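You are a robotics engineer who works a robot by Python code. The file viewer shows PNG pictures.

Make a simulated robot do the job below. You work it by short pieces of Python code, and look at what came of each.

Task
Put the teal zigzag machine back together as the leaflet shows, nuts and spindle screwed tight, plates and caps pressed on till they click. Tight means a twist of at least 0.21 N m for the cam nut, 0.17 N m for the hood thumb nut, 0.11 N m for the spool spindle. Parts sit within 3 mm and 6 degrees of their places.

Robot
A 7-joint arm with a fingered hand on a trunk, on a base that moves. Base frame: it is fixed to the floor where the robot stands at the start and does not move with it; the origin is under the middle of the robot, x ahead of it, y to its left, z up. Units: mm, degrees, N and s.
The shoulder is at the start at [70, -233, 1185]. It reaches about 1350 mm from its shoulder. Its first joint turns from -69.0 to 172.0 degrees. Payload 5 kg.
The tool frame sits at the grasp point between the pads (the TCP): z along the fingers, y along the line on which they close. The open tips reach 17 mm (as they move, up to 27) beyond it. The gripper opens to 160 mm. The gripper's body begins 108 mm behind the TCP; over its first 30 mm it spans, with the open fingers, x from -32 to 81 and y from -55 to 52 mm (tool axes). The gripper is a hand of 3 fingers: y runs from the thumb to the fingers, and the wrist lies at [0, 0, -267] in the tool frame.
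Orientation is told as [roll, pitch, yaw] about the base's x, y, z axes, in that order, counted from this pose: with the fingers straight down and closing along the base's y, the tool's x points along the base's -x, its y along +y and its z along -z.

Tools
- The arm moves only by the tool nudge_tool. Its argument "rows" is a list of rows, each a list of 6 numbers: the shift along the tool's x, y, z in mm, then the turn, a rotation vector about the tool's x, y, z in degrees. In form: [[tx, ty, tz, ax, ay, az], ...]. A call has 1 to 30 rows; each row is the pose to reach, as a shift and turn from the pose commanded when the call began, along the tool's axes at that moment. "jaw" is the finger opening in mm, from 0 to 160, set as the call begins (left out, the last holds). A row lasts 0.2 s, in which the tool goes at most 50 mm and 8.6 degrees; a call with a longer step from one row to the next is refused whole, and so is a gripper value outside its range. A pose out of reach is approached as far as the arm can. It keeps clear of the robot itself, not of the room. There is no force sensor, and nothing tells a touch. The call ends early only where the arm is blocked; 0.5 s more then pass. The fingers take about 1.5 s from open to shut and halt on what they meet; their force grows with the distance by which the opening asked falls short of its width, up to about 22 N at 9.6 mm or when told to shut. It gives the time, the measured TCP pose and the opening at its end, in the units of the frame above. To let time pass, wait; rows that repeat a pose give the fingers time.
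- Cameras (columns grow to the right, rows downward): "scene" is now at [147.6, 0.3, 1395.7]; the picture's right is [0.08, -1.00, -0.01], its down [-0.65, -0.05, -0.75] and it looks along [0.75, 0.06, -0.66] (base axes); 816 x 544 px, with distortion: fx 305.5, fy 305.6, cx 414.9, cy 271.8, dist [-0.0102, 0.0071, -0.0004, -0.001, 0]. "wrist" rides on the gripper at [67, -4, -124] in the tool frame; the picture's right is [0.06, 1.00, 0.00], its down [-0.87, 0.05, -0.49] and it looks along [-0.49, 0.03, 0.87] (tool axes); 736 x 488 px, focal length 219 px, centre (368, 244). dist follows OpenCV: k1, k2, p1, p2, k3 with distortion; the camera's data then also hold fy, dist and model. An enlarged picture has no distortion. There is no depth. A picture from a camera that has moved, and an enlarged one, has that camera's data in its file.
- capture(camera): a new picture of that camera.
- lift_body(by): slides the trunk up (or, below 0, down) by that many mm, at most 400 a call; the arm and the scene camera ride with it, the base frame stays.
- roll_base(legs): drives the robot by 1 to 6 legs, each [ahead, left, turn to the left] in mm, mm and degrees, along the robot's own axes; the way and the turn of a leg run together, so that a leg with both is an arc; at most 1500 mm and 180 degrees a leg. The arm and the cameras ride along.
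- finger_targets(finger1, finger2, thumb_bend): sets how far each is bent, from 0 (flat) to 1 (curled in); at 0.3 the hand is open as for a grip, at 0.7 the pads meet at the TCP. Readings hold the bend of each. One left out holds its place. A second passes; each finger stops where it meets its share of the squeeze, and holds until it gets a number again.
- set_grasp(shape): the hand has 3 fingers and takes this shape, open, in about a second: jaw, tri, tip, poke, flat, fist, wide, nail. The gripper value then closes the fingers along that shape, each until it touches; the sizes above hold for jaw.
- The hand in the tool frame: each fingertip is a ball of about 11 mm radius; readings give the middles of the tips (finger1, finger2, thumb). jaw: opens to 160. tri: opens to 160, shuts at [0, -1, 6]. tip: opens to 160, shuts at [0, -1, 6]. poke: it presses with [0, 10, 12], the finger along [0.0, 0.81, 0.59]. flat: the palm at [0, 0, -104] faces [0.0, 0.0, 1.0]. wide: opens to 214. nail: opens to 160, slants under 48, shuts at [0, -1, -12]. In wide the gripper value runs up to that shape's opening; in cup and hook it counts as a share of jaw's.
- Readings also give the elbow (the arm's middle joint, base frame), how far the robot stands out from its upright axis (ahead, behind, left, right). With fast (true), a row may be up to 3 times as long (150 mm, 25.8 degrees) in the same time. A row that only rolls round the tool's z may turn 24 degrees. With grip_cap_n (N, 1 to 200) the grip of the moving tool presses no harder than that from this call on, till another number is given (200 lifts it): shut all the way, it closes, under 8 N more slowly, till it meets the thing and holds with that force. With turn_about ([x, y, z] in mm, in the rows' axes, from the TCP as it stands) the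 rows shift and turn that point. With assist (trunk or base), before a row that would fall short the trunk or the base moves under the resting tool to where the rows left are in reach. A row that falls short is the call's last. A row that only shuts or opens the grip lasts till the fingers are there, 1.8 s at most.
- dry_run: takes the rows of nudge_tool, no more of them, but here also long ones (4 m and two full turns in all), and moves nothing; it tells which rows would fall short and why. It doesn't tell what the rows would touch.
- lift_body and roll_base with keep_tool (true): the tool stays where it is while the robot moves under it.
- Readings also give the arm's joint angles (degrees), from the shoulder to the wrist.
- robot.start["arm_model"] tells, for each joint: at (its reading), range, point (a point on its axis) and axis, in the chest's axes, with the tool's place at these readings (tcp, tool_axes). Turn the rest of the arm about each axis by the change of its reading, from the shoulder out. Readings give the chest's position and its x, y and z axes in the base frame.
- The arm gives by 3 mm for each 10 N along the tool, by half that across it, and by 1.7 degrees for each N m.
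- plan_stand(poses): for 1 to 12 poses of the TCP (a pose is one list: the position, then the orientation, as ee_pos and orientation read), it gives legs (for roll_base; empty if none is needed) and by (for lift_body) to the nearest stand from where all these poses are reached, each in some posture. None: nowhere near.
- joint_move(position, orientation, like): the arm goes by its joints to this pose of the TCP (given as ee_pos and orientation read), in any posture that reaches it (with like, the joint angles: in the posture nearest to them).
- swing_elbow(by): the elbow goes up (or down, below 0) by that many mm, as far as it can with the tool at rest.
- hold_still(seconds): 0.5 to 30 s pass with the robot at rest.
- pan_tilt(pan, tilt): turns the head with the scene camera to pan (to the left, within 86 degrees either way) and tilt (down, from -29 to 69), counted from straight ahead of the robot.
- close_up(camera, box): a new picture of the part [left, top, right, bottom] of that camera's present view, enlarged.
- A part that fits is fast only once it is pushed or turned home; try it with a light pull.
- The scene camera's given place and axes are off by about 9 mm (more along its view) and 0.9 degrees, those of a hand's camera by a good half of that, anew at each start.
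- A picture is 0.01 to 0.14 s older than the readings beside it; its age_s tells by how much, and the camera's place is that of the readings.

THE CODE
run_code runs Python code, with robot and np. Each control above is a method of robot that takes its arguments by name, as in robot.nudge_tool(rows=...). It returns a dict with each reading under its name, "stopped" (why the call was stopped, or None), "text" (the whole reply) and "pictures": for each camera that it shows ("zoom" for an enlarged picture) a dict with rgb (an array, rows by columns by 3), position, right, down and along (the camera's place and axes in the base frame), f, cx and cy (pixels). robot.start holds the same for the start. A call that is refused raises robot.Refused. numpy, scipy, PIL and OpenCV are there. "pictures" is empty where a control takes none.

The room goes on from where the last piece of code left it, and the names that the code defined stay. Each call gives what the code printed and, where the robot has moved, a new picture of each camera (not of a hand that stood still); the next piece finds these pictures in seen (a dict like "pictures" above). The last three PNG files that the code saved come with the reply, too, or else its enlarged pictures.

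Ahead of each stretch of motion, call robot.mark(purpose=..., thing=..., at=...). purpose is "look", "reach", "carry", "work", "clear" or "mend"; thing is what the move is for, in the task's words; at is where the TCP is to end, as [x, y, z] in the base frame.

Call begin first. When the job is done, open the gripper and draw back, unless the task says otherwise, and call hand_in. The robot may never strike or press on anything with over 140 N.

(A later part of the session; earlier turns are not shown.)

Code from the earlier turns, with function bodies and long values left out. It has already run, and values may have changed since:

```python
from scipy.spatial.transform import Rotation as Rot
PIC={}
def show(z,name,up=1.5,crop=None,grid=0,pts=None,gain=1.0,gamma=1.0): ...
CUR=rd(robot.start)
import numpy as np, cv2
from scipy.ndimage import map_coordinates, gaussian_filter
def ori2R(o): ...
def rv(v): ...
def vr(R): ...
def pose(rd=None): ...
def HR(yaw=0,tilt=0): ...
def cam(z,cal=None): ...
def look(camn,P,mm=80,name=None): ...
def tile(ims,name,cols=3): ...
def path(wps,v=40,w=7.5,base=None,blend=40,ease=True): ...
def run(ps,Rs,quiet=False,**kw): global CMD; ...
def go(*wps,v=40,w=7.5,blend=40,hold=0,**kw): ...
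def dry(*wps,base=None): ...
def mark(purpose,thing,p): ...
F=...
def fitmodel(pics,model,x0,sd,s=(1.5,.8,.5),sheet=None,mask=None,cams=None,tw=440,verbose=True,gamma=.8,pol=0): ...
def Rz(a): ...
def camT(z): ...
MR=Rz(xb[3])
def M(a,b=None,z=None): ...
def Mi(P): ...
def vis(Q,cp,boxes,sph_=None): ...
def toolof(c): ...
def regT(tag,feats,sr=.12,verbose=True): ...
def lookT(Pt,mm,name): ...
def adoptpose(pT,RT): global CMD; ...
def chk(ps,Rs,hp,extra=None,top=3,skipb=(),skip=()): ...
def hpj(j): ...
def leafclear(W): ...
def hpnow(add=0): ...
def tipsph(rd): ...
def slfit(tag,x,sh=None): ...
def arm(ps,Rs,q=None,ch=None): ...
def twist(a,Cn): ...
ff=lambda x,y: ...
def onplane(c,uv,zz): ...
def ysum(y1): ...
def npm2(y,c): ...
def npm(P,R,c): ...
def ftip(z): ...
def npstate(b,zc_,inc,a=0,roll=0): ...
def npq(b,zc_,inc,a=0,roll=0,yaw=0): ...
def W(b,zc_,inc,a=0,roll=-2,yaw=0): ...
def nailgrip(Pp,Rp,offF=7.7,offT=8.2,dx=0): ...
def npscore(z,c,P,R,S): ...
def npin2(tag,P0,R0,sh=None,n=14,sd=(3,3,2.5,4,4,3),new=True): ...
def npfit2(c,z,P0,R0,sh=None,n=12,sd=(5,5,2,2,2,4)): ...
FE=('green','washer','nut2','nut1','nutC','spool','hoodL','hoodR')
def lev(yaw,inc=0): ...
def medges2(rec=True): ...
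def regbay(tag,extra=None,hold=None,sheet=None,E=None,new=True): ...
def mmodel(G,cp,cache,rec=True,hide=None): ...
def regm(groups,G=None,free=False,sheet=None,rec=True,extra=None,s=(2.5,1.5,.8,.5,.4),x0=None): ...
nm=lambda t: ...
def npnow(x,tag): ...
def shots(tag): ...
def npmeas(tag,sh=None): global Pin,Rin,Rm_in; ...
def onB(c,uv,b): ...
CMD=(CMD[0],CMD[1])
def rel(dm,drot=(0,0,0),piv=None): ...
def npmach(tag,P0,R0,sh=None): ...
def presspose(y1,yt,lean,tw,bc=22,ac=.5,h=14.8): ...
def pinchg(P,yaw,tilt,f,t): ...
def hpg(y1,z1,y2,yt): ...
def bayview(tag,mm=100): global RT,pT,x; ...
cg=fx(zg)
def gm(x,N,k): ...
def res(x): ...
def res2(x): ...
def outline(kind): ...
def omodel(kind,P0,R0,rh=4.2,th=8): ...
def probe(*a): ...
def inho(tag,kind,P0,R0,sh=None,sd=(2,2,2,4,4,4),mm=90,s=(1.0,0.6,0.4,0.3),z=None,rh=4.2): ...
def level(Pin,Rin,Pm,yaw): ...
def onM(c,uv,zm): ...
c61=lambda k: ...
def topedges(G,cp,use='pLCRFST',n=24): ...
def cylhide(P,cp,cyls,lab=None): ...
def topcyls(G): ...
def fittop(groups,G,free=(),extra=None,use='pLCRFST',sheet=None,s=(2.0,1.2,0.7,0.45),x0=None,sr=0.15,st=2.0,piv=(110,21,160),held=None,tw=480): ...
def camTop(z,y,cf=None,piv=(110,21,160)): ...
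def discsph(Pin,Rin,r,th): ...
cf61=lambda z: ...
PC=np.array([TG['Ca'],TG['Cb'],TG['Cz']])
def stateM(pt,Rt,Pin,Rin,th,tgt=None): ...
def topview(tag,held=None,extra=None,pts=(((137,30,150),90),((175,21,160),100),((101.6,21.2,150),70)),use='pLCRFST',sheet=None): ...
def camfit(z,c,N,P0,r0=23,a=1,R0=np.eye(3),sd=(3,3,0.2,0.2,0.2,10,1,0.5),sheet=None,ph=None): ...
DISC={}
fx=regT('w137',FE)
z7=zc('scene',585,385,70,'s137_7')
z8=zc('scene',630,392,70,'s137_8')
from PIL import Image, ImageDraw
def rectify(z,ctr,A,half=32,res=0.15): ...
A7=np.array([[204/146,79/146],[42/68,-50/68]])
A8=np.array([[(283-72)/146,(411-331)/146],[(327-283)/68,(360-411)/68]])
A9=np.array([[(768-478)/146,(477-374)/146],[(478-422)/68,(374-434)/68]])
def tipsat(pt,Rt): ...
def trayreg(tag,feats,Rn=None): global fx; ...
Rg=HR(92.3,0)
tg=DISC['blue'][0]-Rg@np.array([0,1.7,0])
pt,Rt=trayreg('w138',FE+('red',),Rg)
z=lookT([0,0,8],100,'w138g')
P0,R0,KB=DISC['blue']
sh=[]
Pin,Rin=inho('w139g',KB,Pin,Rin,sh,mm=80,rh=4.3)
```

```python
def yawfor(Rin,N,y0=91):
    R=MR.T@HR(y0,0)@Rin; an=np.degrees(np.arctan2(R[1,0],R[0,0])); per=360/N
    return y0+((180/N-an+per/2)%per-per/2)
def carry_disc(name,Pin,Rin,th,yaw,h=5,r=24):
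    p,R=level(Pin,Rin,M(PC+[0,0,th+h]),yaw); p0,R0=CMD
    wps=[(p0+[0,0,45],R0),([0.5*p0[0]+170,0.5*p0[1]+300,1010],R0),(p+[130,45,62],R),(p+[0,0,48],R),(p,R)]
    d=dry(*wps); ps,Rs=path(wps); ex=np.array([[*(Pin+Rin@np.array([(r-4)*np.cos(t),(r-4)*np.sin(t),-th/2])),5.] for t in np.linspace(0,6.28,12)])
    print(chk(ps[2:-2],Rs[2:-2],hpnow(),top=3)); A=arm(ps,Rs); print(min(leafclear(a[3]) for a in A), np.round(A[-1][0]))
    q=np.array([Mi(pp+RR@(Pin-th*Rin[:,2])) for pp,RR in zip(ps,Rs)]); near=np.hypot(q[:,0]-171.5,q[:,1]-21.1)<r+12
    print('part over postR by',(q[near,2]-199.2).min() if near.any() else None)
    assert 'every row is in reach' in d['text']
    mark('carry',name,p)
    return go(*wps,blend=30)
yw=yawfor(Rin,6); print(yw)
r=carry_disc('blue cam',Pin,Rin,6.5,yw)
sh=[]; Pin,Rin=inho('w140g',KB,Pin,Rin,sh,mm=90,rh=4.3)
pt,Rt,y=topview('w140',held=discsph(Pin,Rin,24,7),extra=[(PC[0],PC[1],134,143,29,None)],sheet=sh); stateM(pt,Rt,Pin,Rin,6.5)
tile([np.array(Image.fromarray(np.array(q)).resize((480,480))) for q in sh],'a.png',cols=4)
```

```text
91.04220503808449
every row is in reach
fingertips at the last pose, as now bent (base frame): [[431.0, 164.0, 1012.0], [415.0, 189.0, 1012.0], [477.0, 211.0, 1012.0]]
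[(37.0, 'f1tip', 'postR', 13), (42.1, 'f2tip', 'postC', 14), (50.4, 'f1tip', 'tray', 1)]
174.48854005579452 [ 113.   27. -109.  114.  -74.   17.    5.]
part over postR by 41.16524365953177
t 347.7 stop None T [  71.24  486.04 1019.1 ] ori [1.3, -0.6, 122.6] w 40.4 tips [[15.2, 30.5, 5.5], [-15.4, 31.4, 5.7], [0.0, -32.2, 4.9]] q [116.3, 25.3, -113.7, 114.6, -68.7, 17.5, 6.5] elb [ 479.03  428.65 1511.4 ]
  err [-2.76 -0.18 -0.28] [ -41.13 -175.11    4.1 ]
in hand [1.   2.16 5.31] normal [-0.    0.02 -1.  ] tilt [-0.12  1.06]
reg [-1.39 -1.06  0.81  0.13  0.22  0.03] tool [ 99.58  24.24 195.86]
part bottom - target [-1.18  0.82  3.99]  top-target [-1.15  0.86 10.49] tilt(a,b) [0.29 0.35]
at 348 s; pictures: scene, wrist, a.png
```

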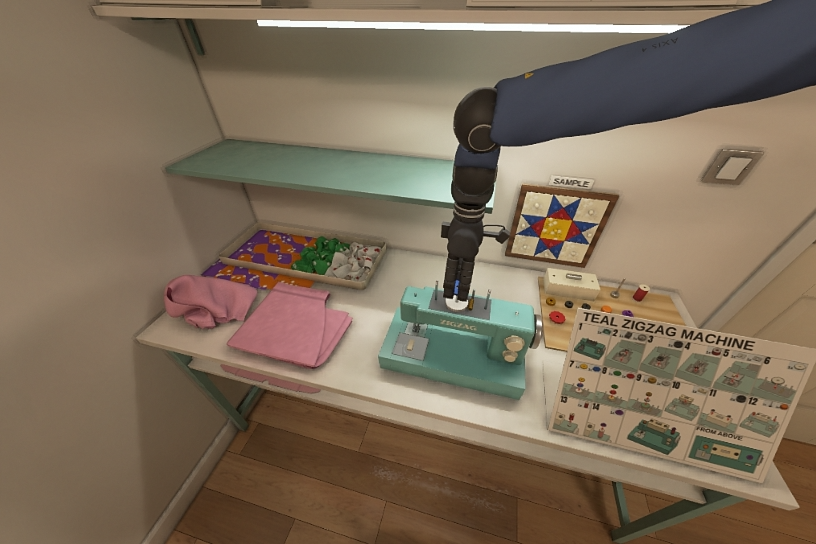

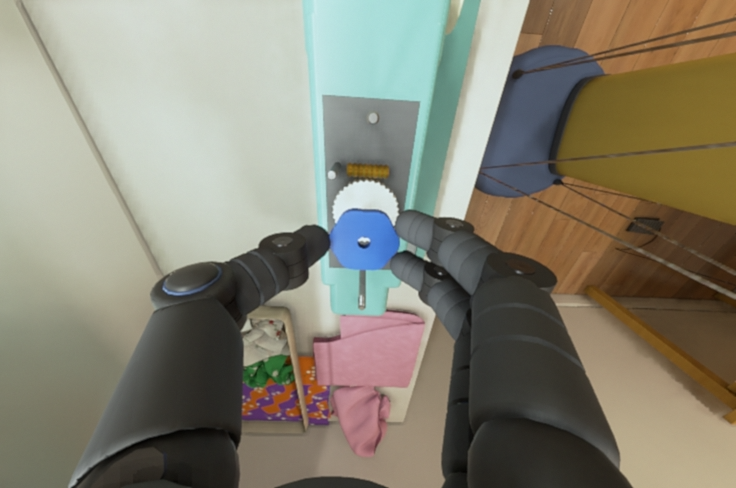

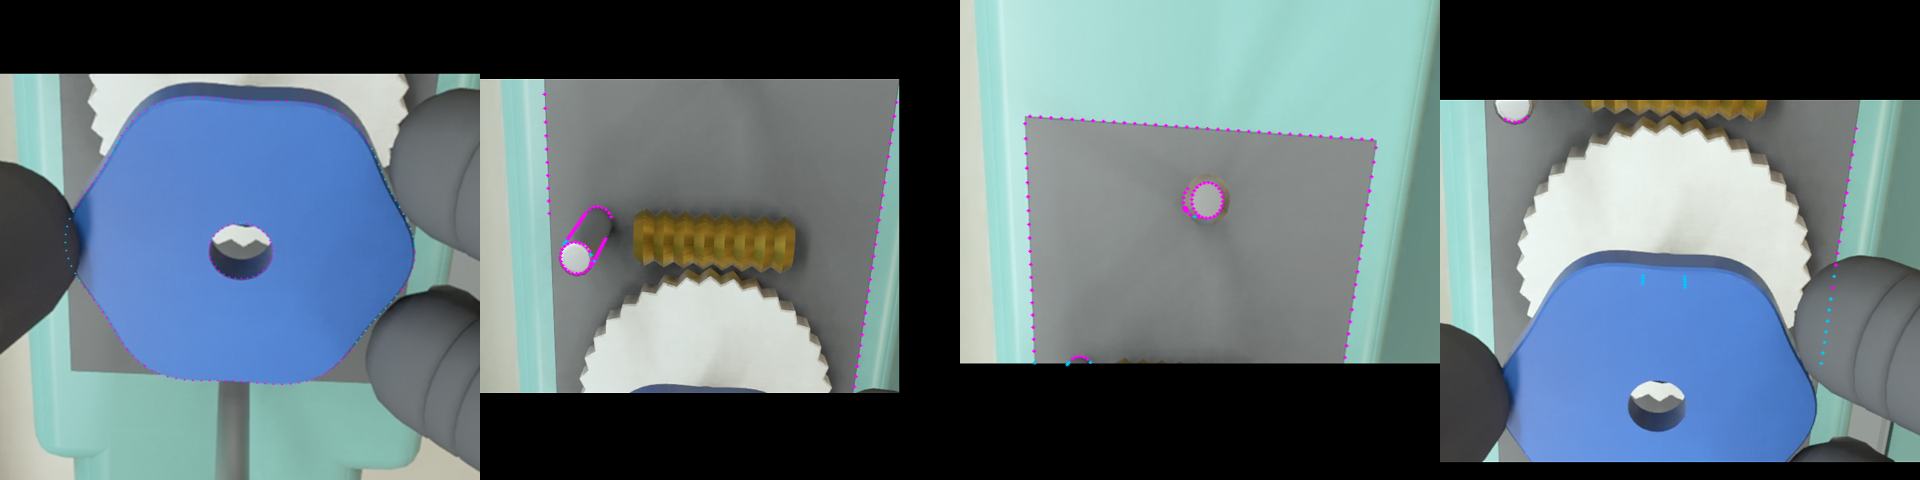

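```python
print(CMD[1]@pose()[1].T, np.linalg.det(CMD[1]))
def inhc(tag,kind,P0,R0,sh=None,sdz=0.15,mm=90,z=None,rh=4.3,s=(1.0,0.6,0.4,0.3)):
    if z is None: z=lookT(list(P0),mm,tag)
    c=camT(z); S=tipsph(z['rd']).copy(); S[:,3]+=0.6
    P,Tn=outline(kind); U=P/np.linalg.norm(P,axis=1)[:,None]
    t=np.linspace(0,2*np.pi,48,endpoint=False); H=np.c_[np.cos(t),np.sin(t),0*t]; Ht=np.c_[-np.sin(t),np.cos(t),0*t]
    def m(x,c):
        R=rv(np.array([x[3],x[4],0.]))@R0@rv(np.array([0,0,x[5]])); O=P0+x[:3]
        return [np.array([O+(P+U*x[6])@R.T,Tn@R.T]),np.array([O+(rh+x[7])*H@R.T,Ht@R.T])]
    y=fitmodel([z],m,np.zeros(8),(2,2,sdz,3,3,4,0.5,0.2),s=s,cams=[c],mask=lambda P,c:vis(P,c['position'],{},S),sheet=sh,tw=700,verbose=False)
    R=rv(np.array([y[3],y[4],0.]))@R0@rv(np.array([0,0,y[5]])); P=P0+y[:3]
    print('in hand',P,'tilt',np.degrees(np.arcsin(R[:2,2])),'dr',y[6:]); return P,R
sh=[]
Pa,Ra=inhc('x',KB,np.array([0.16,2.43,6.55]),Rin,sh,z=PIC['w139g'])
Pin,Rin=inhc('x',KB,np.array([0.3,2.2,6.55]),Rin,sh,z=PIC['w140g'])
stateM(pt,Rt,Pin,Rin,6.5); tile(sh,'a.png',cols=2)
```

```text
[[-0.9   0.44 -0.01]
 [ 0.44  0.89 -0.04]
 [-0.01 -0.04 -1.  ]] 1.0
in hand [0.16 2.44 6.55] tilt [-0.36  1.13] dr [-0.05  0.03]
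in hand [0.29 2.17 6.54] tilt [-0.26  0.99] dr [0.25 0.05]
part bottom - target [-1.89  0.78  2.76]  top-target [-1.88  0.82  9.26] tilt(a,b) [0.16 0.41]
at 348 s; pictures: a.png
```

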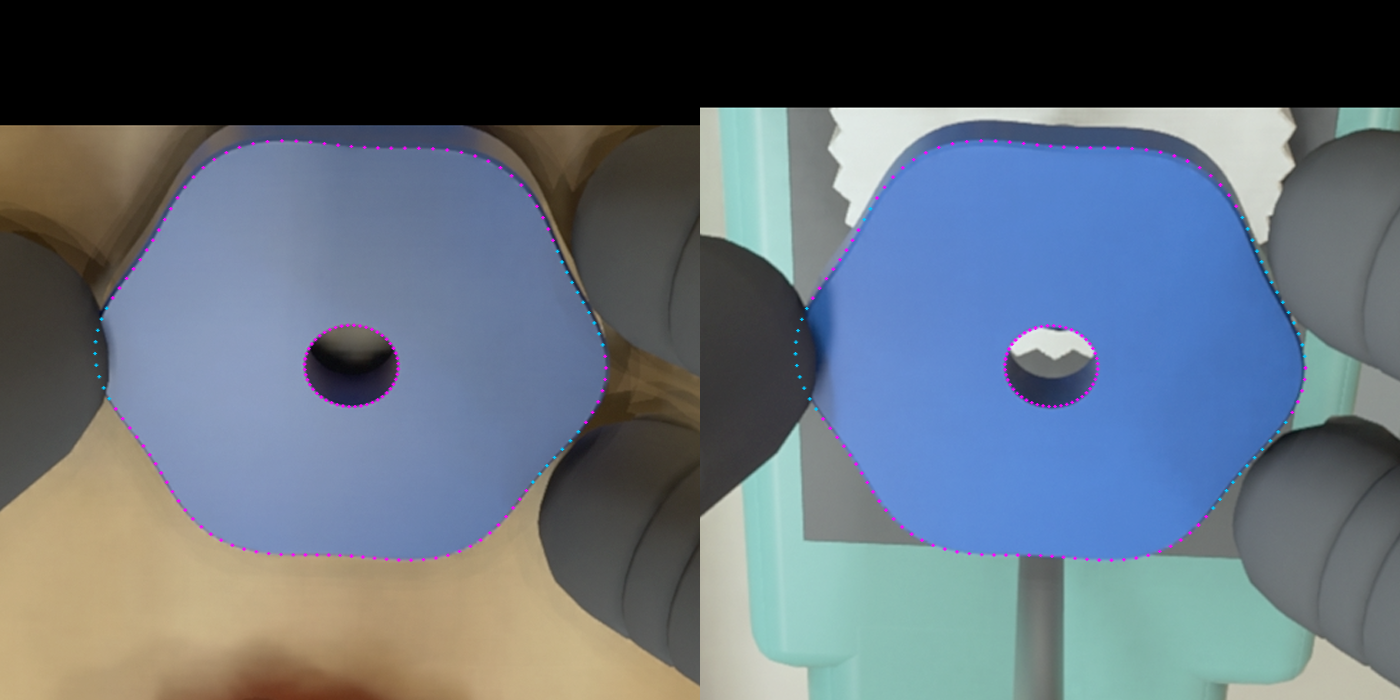

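```python
import types, dis
def gl(code):
    s=set(i.argval for i in dis.get_instructions(code) if i.opname=='LOAD_GLOBAL')
    for c_ in code.co_consts:
        if isinstance(c_,types.CodeType): s|=gl(c_)
    return s
need=['upd','pose','adoptpose','HR','path','run','go','rel','dry','chk','clear','arm','leafclear','hpnow','hpj','full','look','lookT','zc','show','tile','overlay','og','cam','camT','camM','toolof','pj','onplane','find','fitmodel','regT','ontray','inh','handfit','linefit','grasp3','mark','rings_model','handvis','tipsph','vis','M','Mi']
seenf=set(); G_={}
while need:
    n=need.pop()
    if n in seenf: continue
    seenf.add(n)
    for q in gl(globals()[n].__code__):
        if q in globals():
            v=globals()[q]
            if isinstance(v,types.FunctionType) and v.__globals__ is globals(): need.append(q)
            elif not isinstance(v,(types.ModuleType,type,types.FunctionType)): G_.setdefault(q,[]).append(n)
for k,v in G_.items(): print(k,v)
print(sorted(seenf))
```

```text
MR ['Mi', 'M', 'camM', 'rel']
MO ['Mi', 'M']
FZ ['handpts0', 'handpts']
FD ['handpts0', 'handpts']
TK ['handpts0', 'handpts']
TZ ['handpts0', 'handpts']
FK ['handpts0', 'handpts']
TD ['handpts0', 'handpts']
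TY ['handpts0', 'handpts']
FY ['handpts0', 'handpts']
MT ['pose', 'T', 'Bs', 'cam', 'chest']
CUR ['pose', 'zc', 'full', 'regT', 'hpnow', 'arm', 'chest', 'upd']
R0 ['ori2R']
robot ['mark', 'zc', 'full', 'dry', 'run']
PIC ['fitmodel', 'zc', 'full', 'regT', 'camM']
CAL ['cam', 'camT']
WP ['camT']
WR ['camT']
F ['regT']
NEW ['regT']
RNG ['ik']
MID ['ik']
TA ['fk']
PT ['fk']
q0 ['fk']
AM ['fk']
AX ['fk']
BOX ['clear', 'chk']
FAR ['chk']
CMD ['chk', 'path', 'torows', 'rel', 'run']
STD ['run']
LOG ['upd']
['Bs', 'HR', 'Kof', 'M', 'Mi', 'Rof', 'T', '_ip', '_sdf', 'adoptpose', 'arc', 'arm', 'cam', 'camM', 'camT', 'cat', 'chest', 'chk', 'clear', 'dry', 'edges', 'find', 'fitcirc', 'fitmodel', 'fk', 'full', 'go', 'grasp3', 'handfit', 'handpts', 'handpts0', 'handsph', 'handvis', 'hough', 'hpj', 'hpnow', 'hprd', 'ik', 'inh', 'inview', 'jac', 'leafclear', 'linefit', 'look', 'lookT', 'mark', 'nailpts', 'og', 'ogrid', 'onplane', 'ontray', 'ori2R', 'orth', 'ortho', 'overlay', 'path', 'pj', 'pose', 'proj', 'rd', 'regT', 'rel', 'ring', 'rings_model', 'run', 'rv', 'samp', 'sdf', 'show', 'tile', 'tiltof', 'tipsph', 'toolof', 'torows', 'upd', 'vis', 'vr', 'zc']
at 348 s; pictures: none, as the robot has not moved
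```

```python
R0=np.diag([-1.,1,-1])
_old=ori2R([10,20,30])
def ori2R(o,_R=np.diag([-1.,1,-1])): return Rot.from_euler('xyz',o,degrees=True).as_matrix()@_R
print(np.abs(_old-ori2R([10,20,30])).max(), vr(pose()[1]@CMD[1].T))
sh=[]; pt,Rt,y=topview('w140',held=discsph(Pin,Rin,24,7),extra=[(PC[0],PC[1],134,143,29,None)],sheet=sh); stateM(pt,Rt,Pin,Rin,6.5)
# gear's top height on the deck, from the picture taken at release
cq=cam(PIC['w140_2']); cq=camTop(PIC['w140_2'],y)
Pg_,Tg_=outline('gear')
for ph in (0,2,4,6,8):
    def mg(x,c):
        Rr=MR@rv(np.array([0,0,ph+x[3]])); O=M([PC[0]+x[0],PC[1]+x[1],142.3+x[2]]); k=(Pg_@Rr.T)[:,0]>2
        return [np.array([O+(Pg_@Rr.T)[k],(Tg_@Rr.T)[k]])]
    print(ph,fitmodel([PIC['w140_2']],mg,np.zeros(4),(.3,.3,2,3),s=(0.8,0.5,0.3),cams=[cq],verbose=False))
```

```text
0.0 [ 0.17 -0.   -0.04]
reg [-1.39 -1.05  0.84  0.13  0.23  0.02] tool [ 99.58  24.22 195.84]
part bottom - target [-1.89  0.76  2.74]  top-target [-1.88  0.81  9.24] tilt(a,b) [0.15 0.41]
Traceback (most recent call last):
  File "code305", line 13, in <module>
    print(ph,fitmodel([PIC['w140_2']],mg,np.zeros(4),(.3,.3,2,3),s=(0.8,0.5,0.3),cams=[cq],verbose=False))
             ~~~~~~~~^^^^^^^^^^^^^^^^^^^^^^^^^^^^^^^^^^^^^^^^^^^^^^^^^^^^^^^^^^^^^^^^^^^^^^^^^^^^^^^^^^^^
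ValueError: operands could not be broadcast together with shapes (69,2) (68,2)
at 348 s; pictures: 1734_zoom.png, 1736_zoom.png, 1738_zoom.png
```

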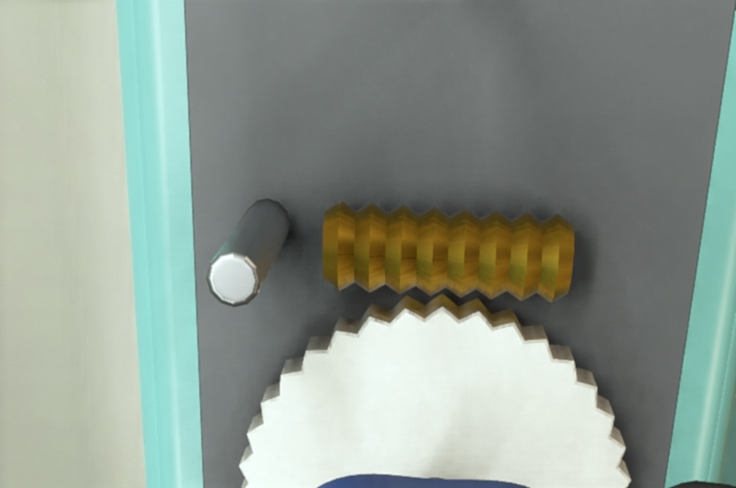

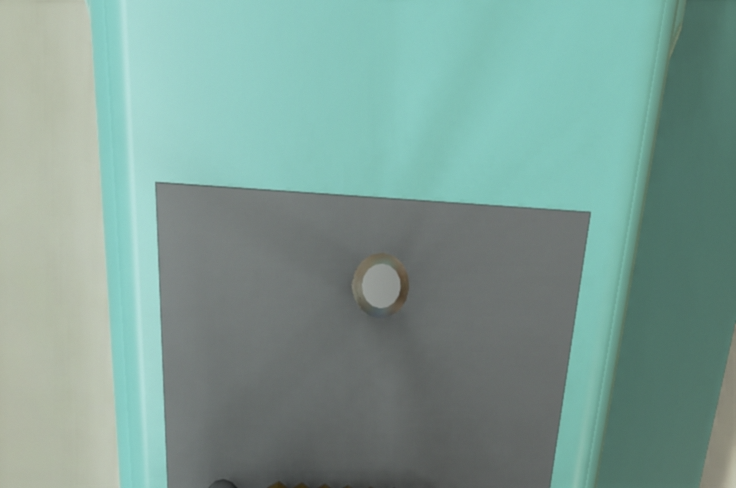

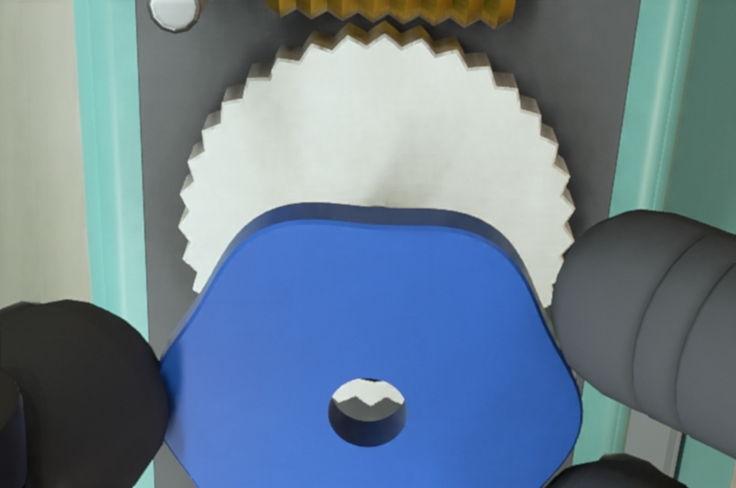

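```python
def thread(Pin,Rin,th,yaw,depth=6,h0=1.5,tgt=None,n=4):
    tgt=PC if tgt is None else tgt
    p0,R=level(Pin,Rin,M(tgt+[0,0,th+h0]),yaw); p1,R=level(Pin,Rin,M(tgt+[0,0,th-depth]),yaw)
    ps=[p0,p0]+[p0+(p1-p0)*k/n for k in range(1,n+1)]
    return run(ps,[R]*len(ps))
adoptpose(pt,Rt)
r=thread(Pin,Rin,6.5,yw)
sh=[]; Pin,Rin=inhc('w141g',KB,Pin,Rin,sh)
pt,Rt,y=topview('w141',held=discsph(Pin,Rin,24,7),extra=[(PC[0],PC[1],134,143,29,None)]); stateM(pt,Rt,Pin,Rin,6.5)
tile(sh,'a.png',cols=1)
```

```text
t 349.2 stop None T [  72.62  485.42 1010.2 ] ori [0.7, -0.2, 122.6] w 40.4 tips [[15.2, 30.5, 5.5], [-15.4, 31.4, 5.7], [0.0, -32.2, 4.9]] q [115.8, 25.1, -114.0, 115.1, -68.7, 16.2, 7.1] elb [ 478.46  432.88 1506.7 ]
  err [-1.21 -0.48  1.73] [ 0.29 -0.05 -0.04]
in hand [0.52 1.97 6.54] tilt [-0.94  0.75] dr [0.29 0.03]
reg [-2.23 -0.8   0.2   0.25  0.09 -0.05] tool [100.69  22.67 186.83]
part bottom - target [-0.39 -0.49 -6.28]  top-target [-0.49 -0.48  0.22] tilt(a,b) [-0.89  0.11]
at 349 s; pictures: scene, wrist, a.png
```

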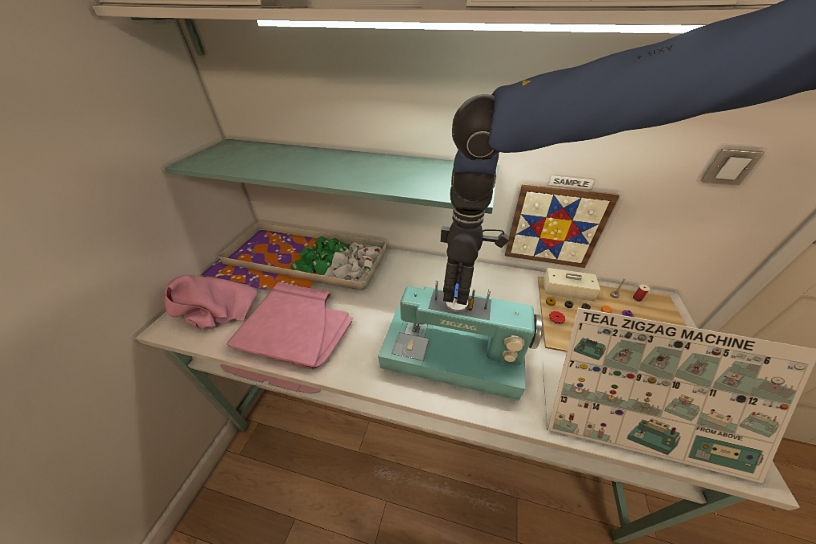

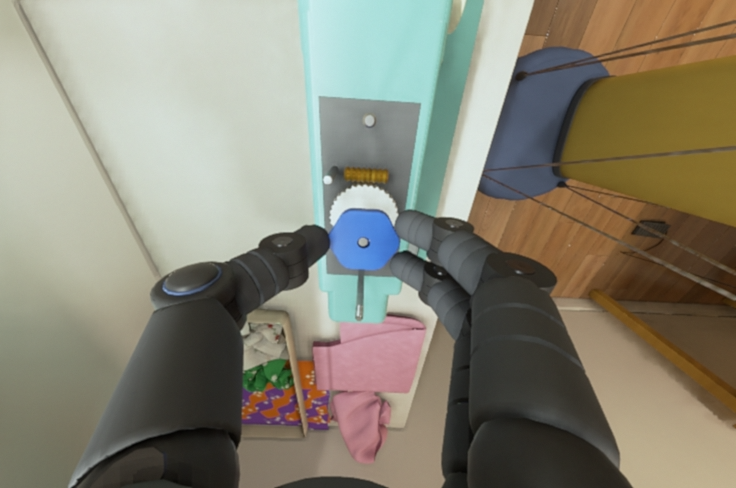

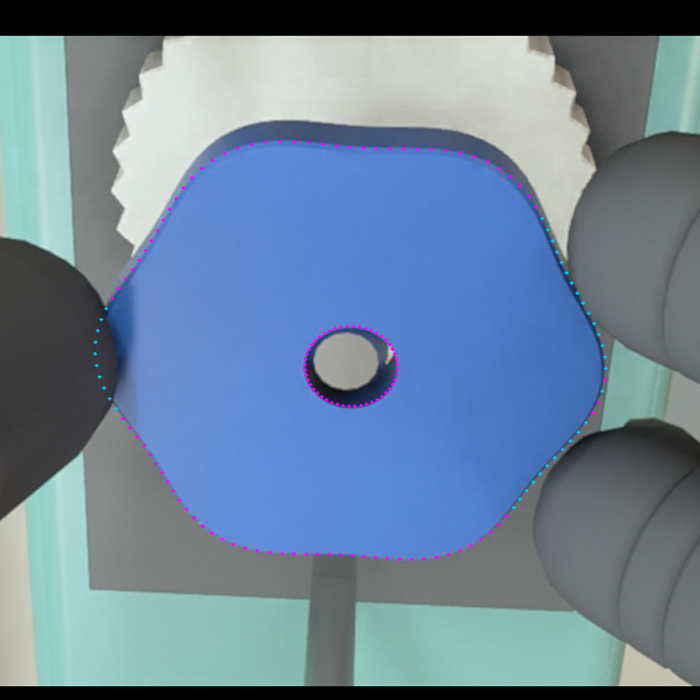

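```python
def samecorr(z,zref,cref):
    c0=cam(zref); c=dict(cam(z)); B0=np.array([c0[k] for k in('right','down','along')]).T; B1=np.array([cref[k] for k in('right','down','along')]).T
    A_=B1@B0.T
    for k in('right','down','along'): c[k]=A_@np.array(c[k])
    c['position']=np.array(cref['position']); return c
cy=samecorr(PIC['w127y'],PIC['w127g'],cg)
sh=[]
Py,Ry,Ky=camfit(PIC['w127y'],cy,9,np.array([660,671,781.]),r0=22.9,a=0.97,R0=rv(np.array([15,0,0.])),sd=(3,3,3,5,5,10,0.05,0.1),sheet=sh)
Py,Ry,Ky=camfit(PIC['w127y'],cy,9,Py,r0=22.9,a=0.97,R0=Ry,ph=0,sd=(3,3,3,5,5,10,0.05,0.1),sheet=sh)
tile(sh,'a.png',cols=2)
```

```text
P [659.7  670.44 781.36] tilt [  1.57 -17.01] lobe at 19.9 r0,a 22.83 0.96
P [660.05 670.51 780.75] tilt [  2.23 -17.42] lobe at 20.1 r0,a 22.87 0.97
at 349 s; pictures: a.png
```

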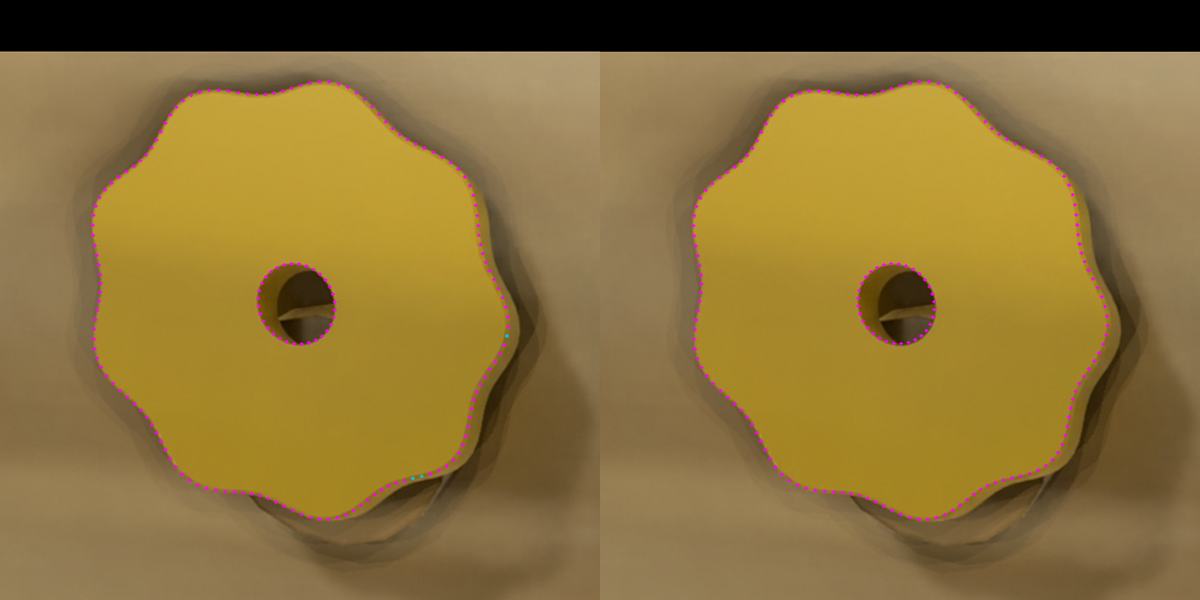

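```python
def slide(Pin,Rin,th,yaw,zbot,v=6):
    top=Mi(CMD[0]+CMD[1]@Pin)
    pa,R=level(Pin,Rin,M([PC[0],PC[1],top[2]-2]),yaw); p1,R=level(Pin,Rin,M([PC[0],PC[1],zbot+th]),yaw)
    return go((pa,R),(p1,R),v=v,blend=1)
adoptpose(pt,Rt)
r=slide(Pin,Rin,6,yw,142.3+3.2)
sh=[]; Pin,Rin=inhc('w142g',KB,Pin,Rin,sh)
pt,Rt,y=topview('w142',held=discsph(Pin,Rin,24,7),extra=[(PC[0],PC[1],134,143,29,None)]); stateM(pt,Rt,Pin,Rin,6,tgt=np.array([PC[0],PC[1],142.3]))
tile(sh,'a.png',cols=1)
```

```text
t 351.1 stop None T [ 74.06 485.47 980.4 ] ori [0.7, -1.4, 122.5] w 34.8 tips [[15.1, 25.4, 5.6], [-14.6, 27.1, 5.7], [0.3, -26.5, 3.5]] q [113.4, 25.7, -114.6, 115.4, -67.3, 13.4, 6.8] elb [ 481.99  441.27 1485.3 ]
  err [ 0.38 -0.2   1.03] [ 0.04  0.47 -0.14]
in hand [0.76 2.29 6.54] tilt [2.1  1.77] dr [-0.32  0.  ]
reg [-2.63  0.02 -0.14  0.27  0.3  -0.11] tool [101.7   23.11 159.09]
part bottom - target [ 0.3  -0.28  4.29]  top-target [ 0.63 -0.37 10.28] tilt(a,b) [ 3.21 -0.87]
at 356 s; pictures: scene, wrist, a.png
```

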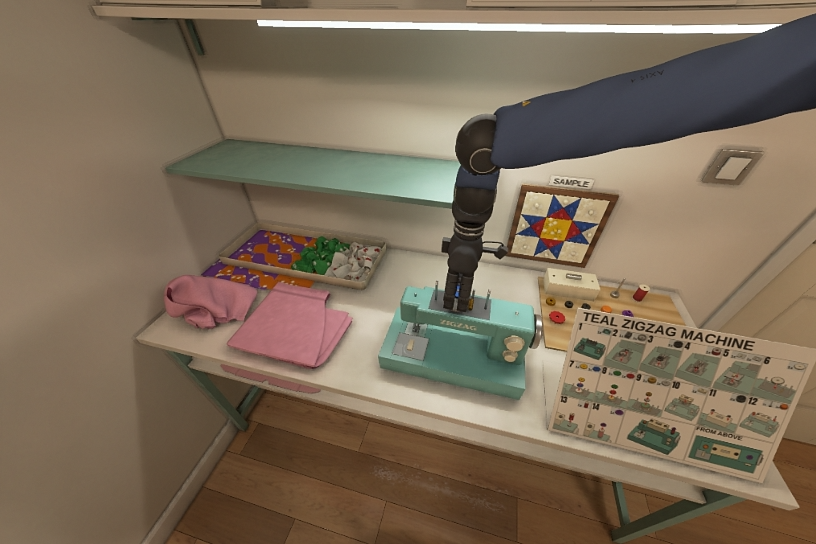

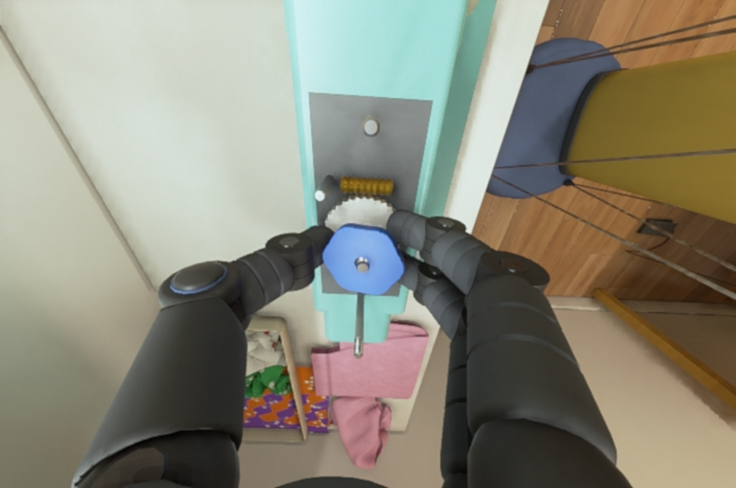

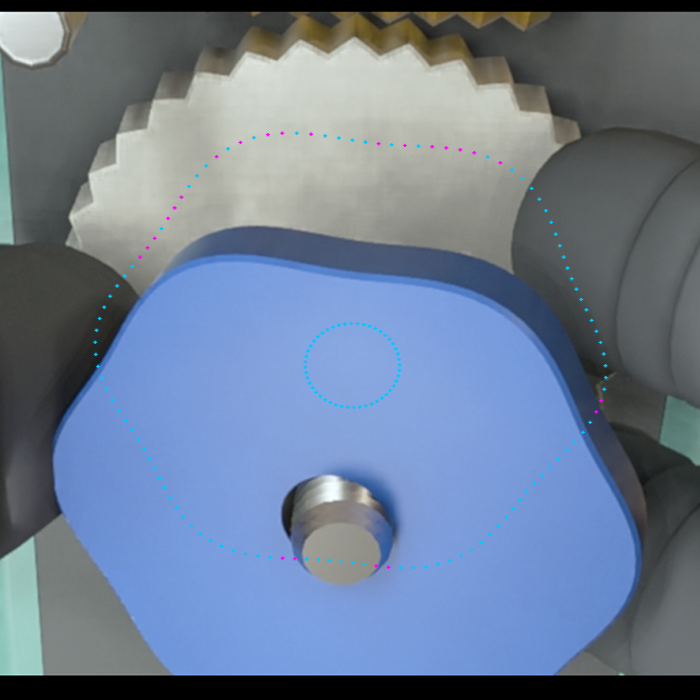

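```python
z=lookT([0,2,-10],110,'w143g'); show(z,'a.png',up=1.8)
print(z['rd']['fingertips'],z['rd']['gripper_width'])
zs=look('scene',M(PC),80,'s143'); show(zs,'b.png',up=1.6,gamma=0.7)
sh=[]
Pq=Rt.T@(M(PC+[0,0,-4])-pt)
for ph in (-14,):
    Pb,Rb=inhc('x',(6,22.9,0.99),Pq,Rin@rv(np.array([0,0,ph])),None,sdz=3,z=z,s=(3,2,1,0.6,0.4))
    Pb,Rb=inhc('x',(6,22.9,0.99),Pb,Rb,sh,sdz=3,z=z)
    stateM(pt,Rt,Pb,Rb,6)
tile(sh,'c.png',cols=1)
```

```text
[[15.1, 25.4, 5.6], [-14.6, 27.1, 5.7], [0.3, -26.5, 3.5]] 34.8
in hand [  2.37   1.19 -21.74] tilt [ 3.79 -8.44] dr [-1.02  0.25]
in hand [  4.15   1.2  -24.69] tilt [ 5.43 -5.58] dr [-1.52  0.21]
part bottom - target [ 3.95  0.53 -2.31]  top-target [4.63 1.2  3.61] tilt(a,b) [6.55 6.47]
at 361 s; pictures: a.png, b.png, c.png
```

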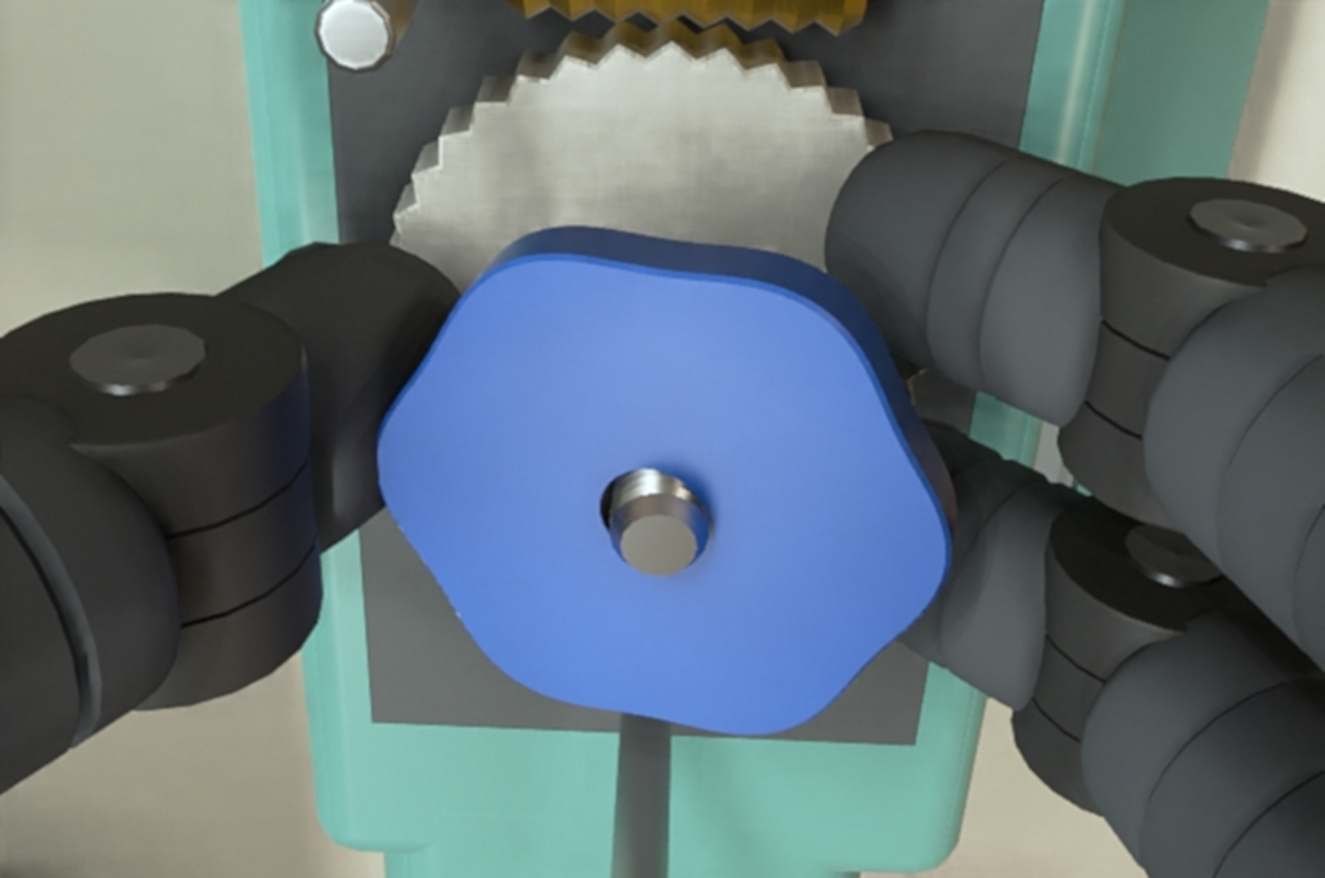

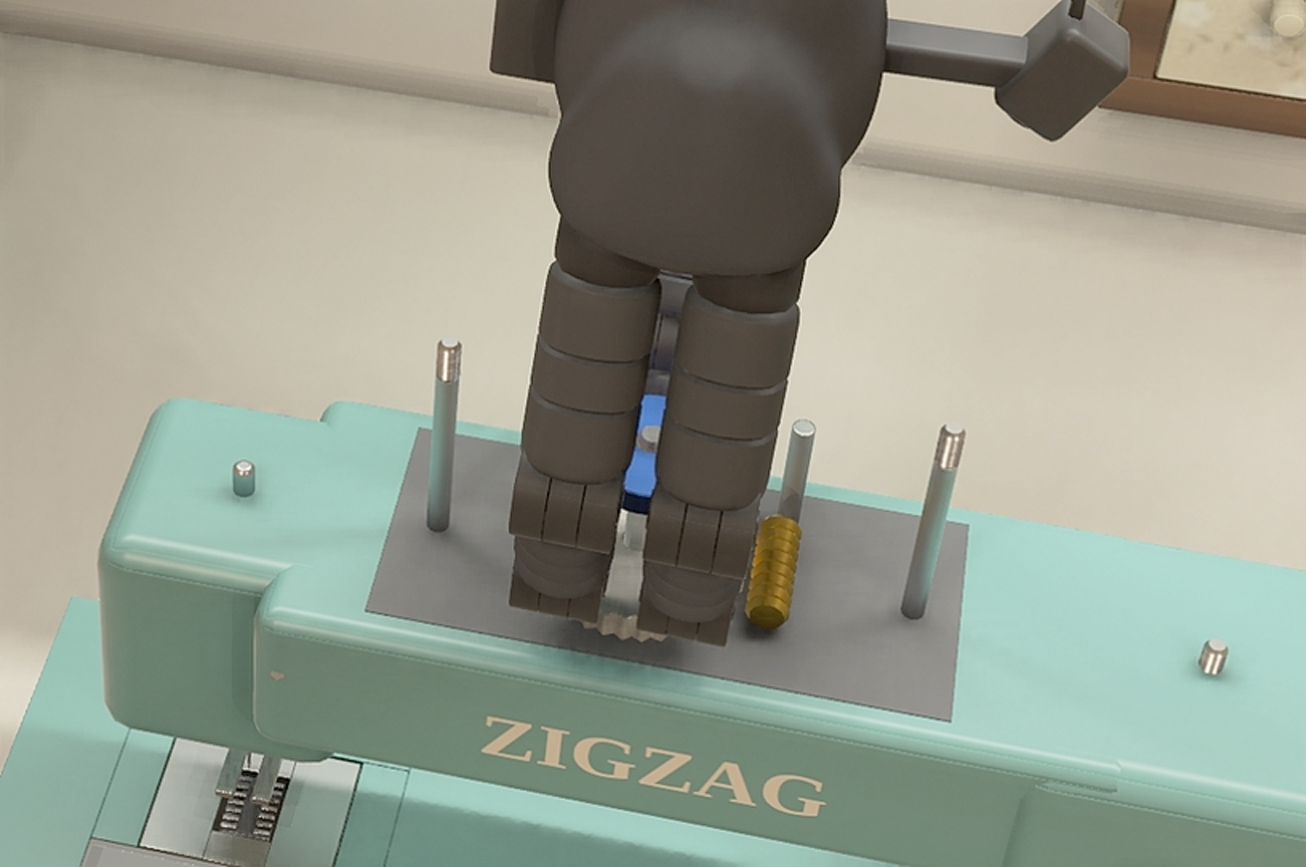

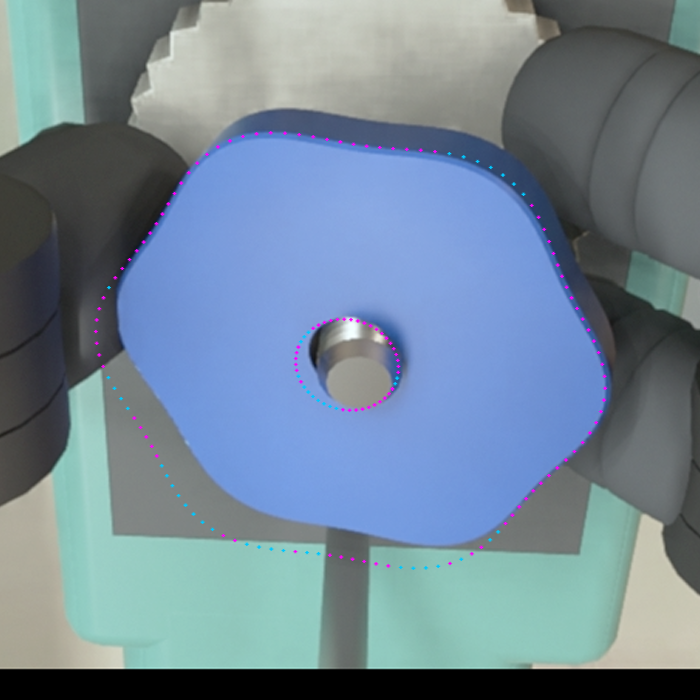

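```python
mark('mend','blue cam',pt)
adoptpose(pt,Rt)
r=run([pt+[0,0,0.5]]*3,[Rt]*3,jaw=55)
z=lookT([0,2,5],110,'w144g'); show(z,'a.png',up=1.8)
```

```text
t 362.8 stop None T [ 73.4  484.01 981.2 ] ori [0.6, -1.4, 122.6] w 55.8 tips [[14.2, 37.6, 5.7], [-15.1, 38.2, 5.8], [-0.2, -39.1, 5.1]] q [113.4, 25.8, -114.6, 115.5, -67.2, 13.1, 6.9] elb [ 482.94  442.45 1484.  ]
  err [-0.71 -1.65  0.25] [0.3  0.29 0.13]
at 363 s; pictures: scene, wrist, a.png
```

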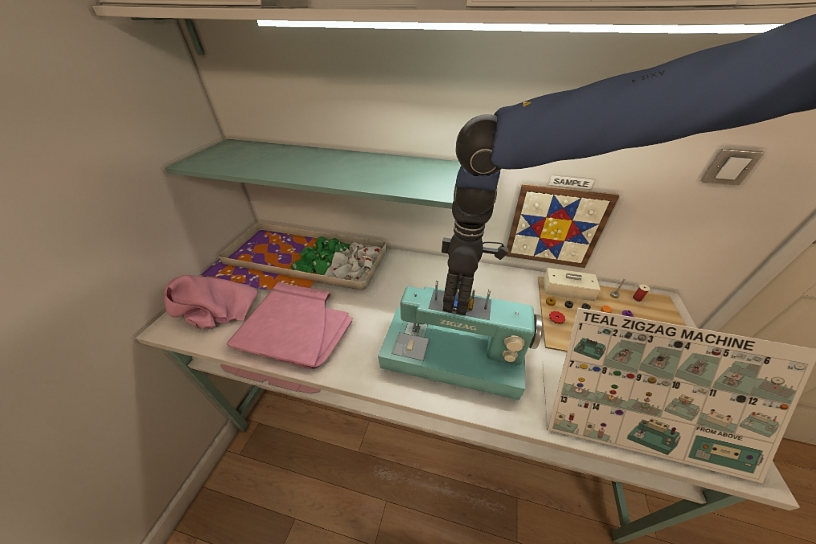

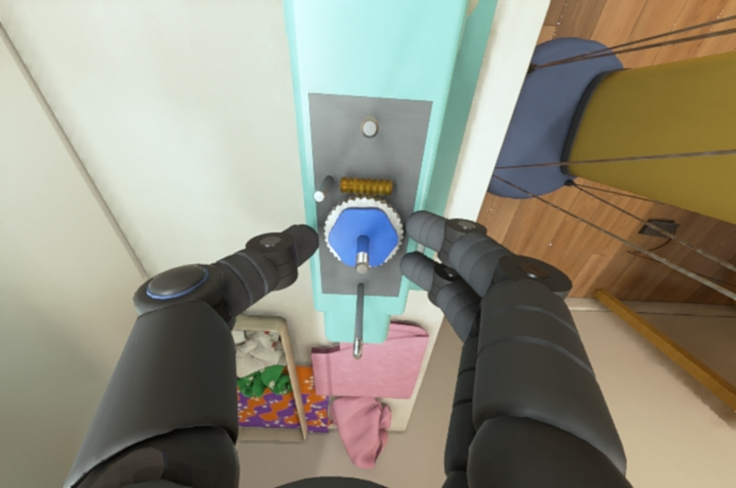

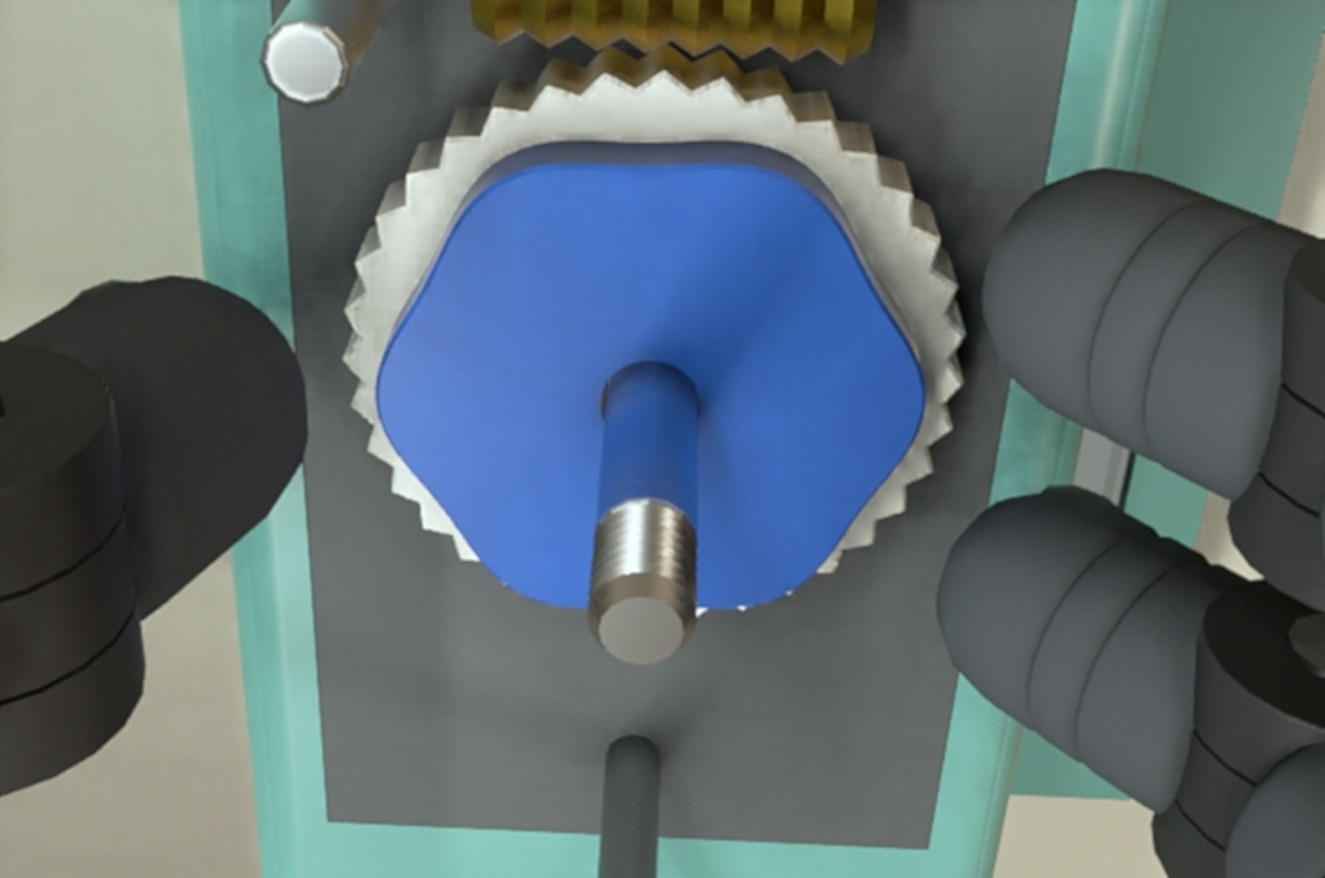

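```python
pt,Rt,y=topview('w144',extra=[(PC[0],PC[1],134,149,29,None)])
def seated(z,y,N,ztop,r0=22.75,sheet=None):
    c=camTop(z,y); P,R,K=camfit(z,c,N,M([PC[0],PC[1],ztop]),r0=r0,R0=MR,sd=(0.3,0.3,2,1,1,10,0.25,0.1),sheet=sheet)
    Rm=MR.T@R; an=np.degrees(np.arctan2(Rm[1,0],Rm[0,0])); per=360/N
    print('seat',Mi(P),'turn off',round((an-180/N+per/2)%per-per/2,1))
sh=[]; seated(PIC['w144g'],y,6,148.3,sheet=sh)
adoptpose(pt,Rt)
Rg=HR(-2,5); hov=np.array([661,674,815.])
wps=[(pt+[0,0,75],Rt),([300,600,1065],HR(55,2)),([580,670,960],HR(5,5)),(hov,Rg)]
d=dry(*wps); ps,Rs=path(wps); print(chk(ps,Rs,hpj(56),top=3)); A=arm(ps,Rs); print(min(leafclear(a[3]) for a in A), np.round(A[-1][0]))
assert 'every row is in reach' in d['text']
mark('reach','yellow cam',hov)
r=go(*wps,blend=30)
pt,Rt=trayreg('w145',FE+('red',),Rg)
z=look('wrist',Py,75,'w145y'); Py,Ry,Ky=camfit(z,fx(z),9,np.array([659.8,670.4,781.3]),r0=22.75,a=0.97,R0=Ry,ph=0,sd=(3,3,0.3,3,3,10,0.3,0.1),sheet=sh)
tile(sh,'a.png',cols=2)
```

```text
reg [-1.21 -0.63  0.47  0.1   0.16 -0.23] tool [101.94  22.81 158.64]
P [ 74.   483.78 968.64] tilt [0.07 0.16] lobe at -25.8 r0,a 22.96 0.99
seat [101.56  21.24 147.29] turn off 3.2
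every row is in reach
fingertips at the last pose, as now bent (base frame): [[890.0, -181.0, 808.0], [915.0, -166.0, 811.0], [941.0, -241.0, 810.0]]
[(18.5, 'f1tip', 'arm', 1), (21.4, 'f1tip', 'postR', 4), (22.4, 'thd', 'foll', 1)]
142.98839799128194 [ 106.   65. -129.   86.  -61.    6.   33.]
t 368.1 stop None T [658.35 674.32 815.6 ] ori [0.1, -4.9, 29.9] w 55.8 tips [[14.2, 37.6, 5.7], [-15.1, 38.2, 5.8], [-0.2, -39.1, 5.1]] q [104.4, 65.2, -125.5, 87.1, -63.7, 4.1, 33.4] elb [ 799.45  269.69 1335.6 ]
  err [-2.65  0.32  0.6 ] [-0.1   0.1   0.31]
regT [ 0.89 -1.29  0.35  0.02 -0.03  0.03] [('green', 0.9), ('nut1', 0.5), ('nutC', 0.5), ('spool', 0.5), ('hoodL', 0.5)]
tool [659.56 674.4  815.93] [-0.22  0.09  0.23]
P [659.99 670.17 781.38] tilt [  1.02 -16.03] lobe at 19.9 r0,a 22.85 0.96
at 368 s; pictures: scene, wrist, a.png
```

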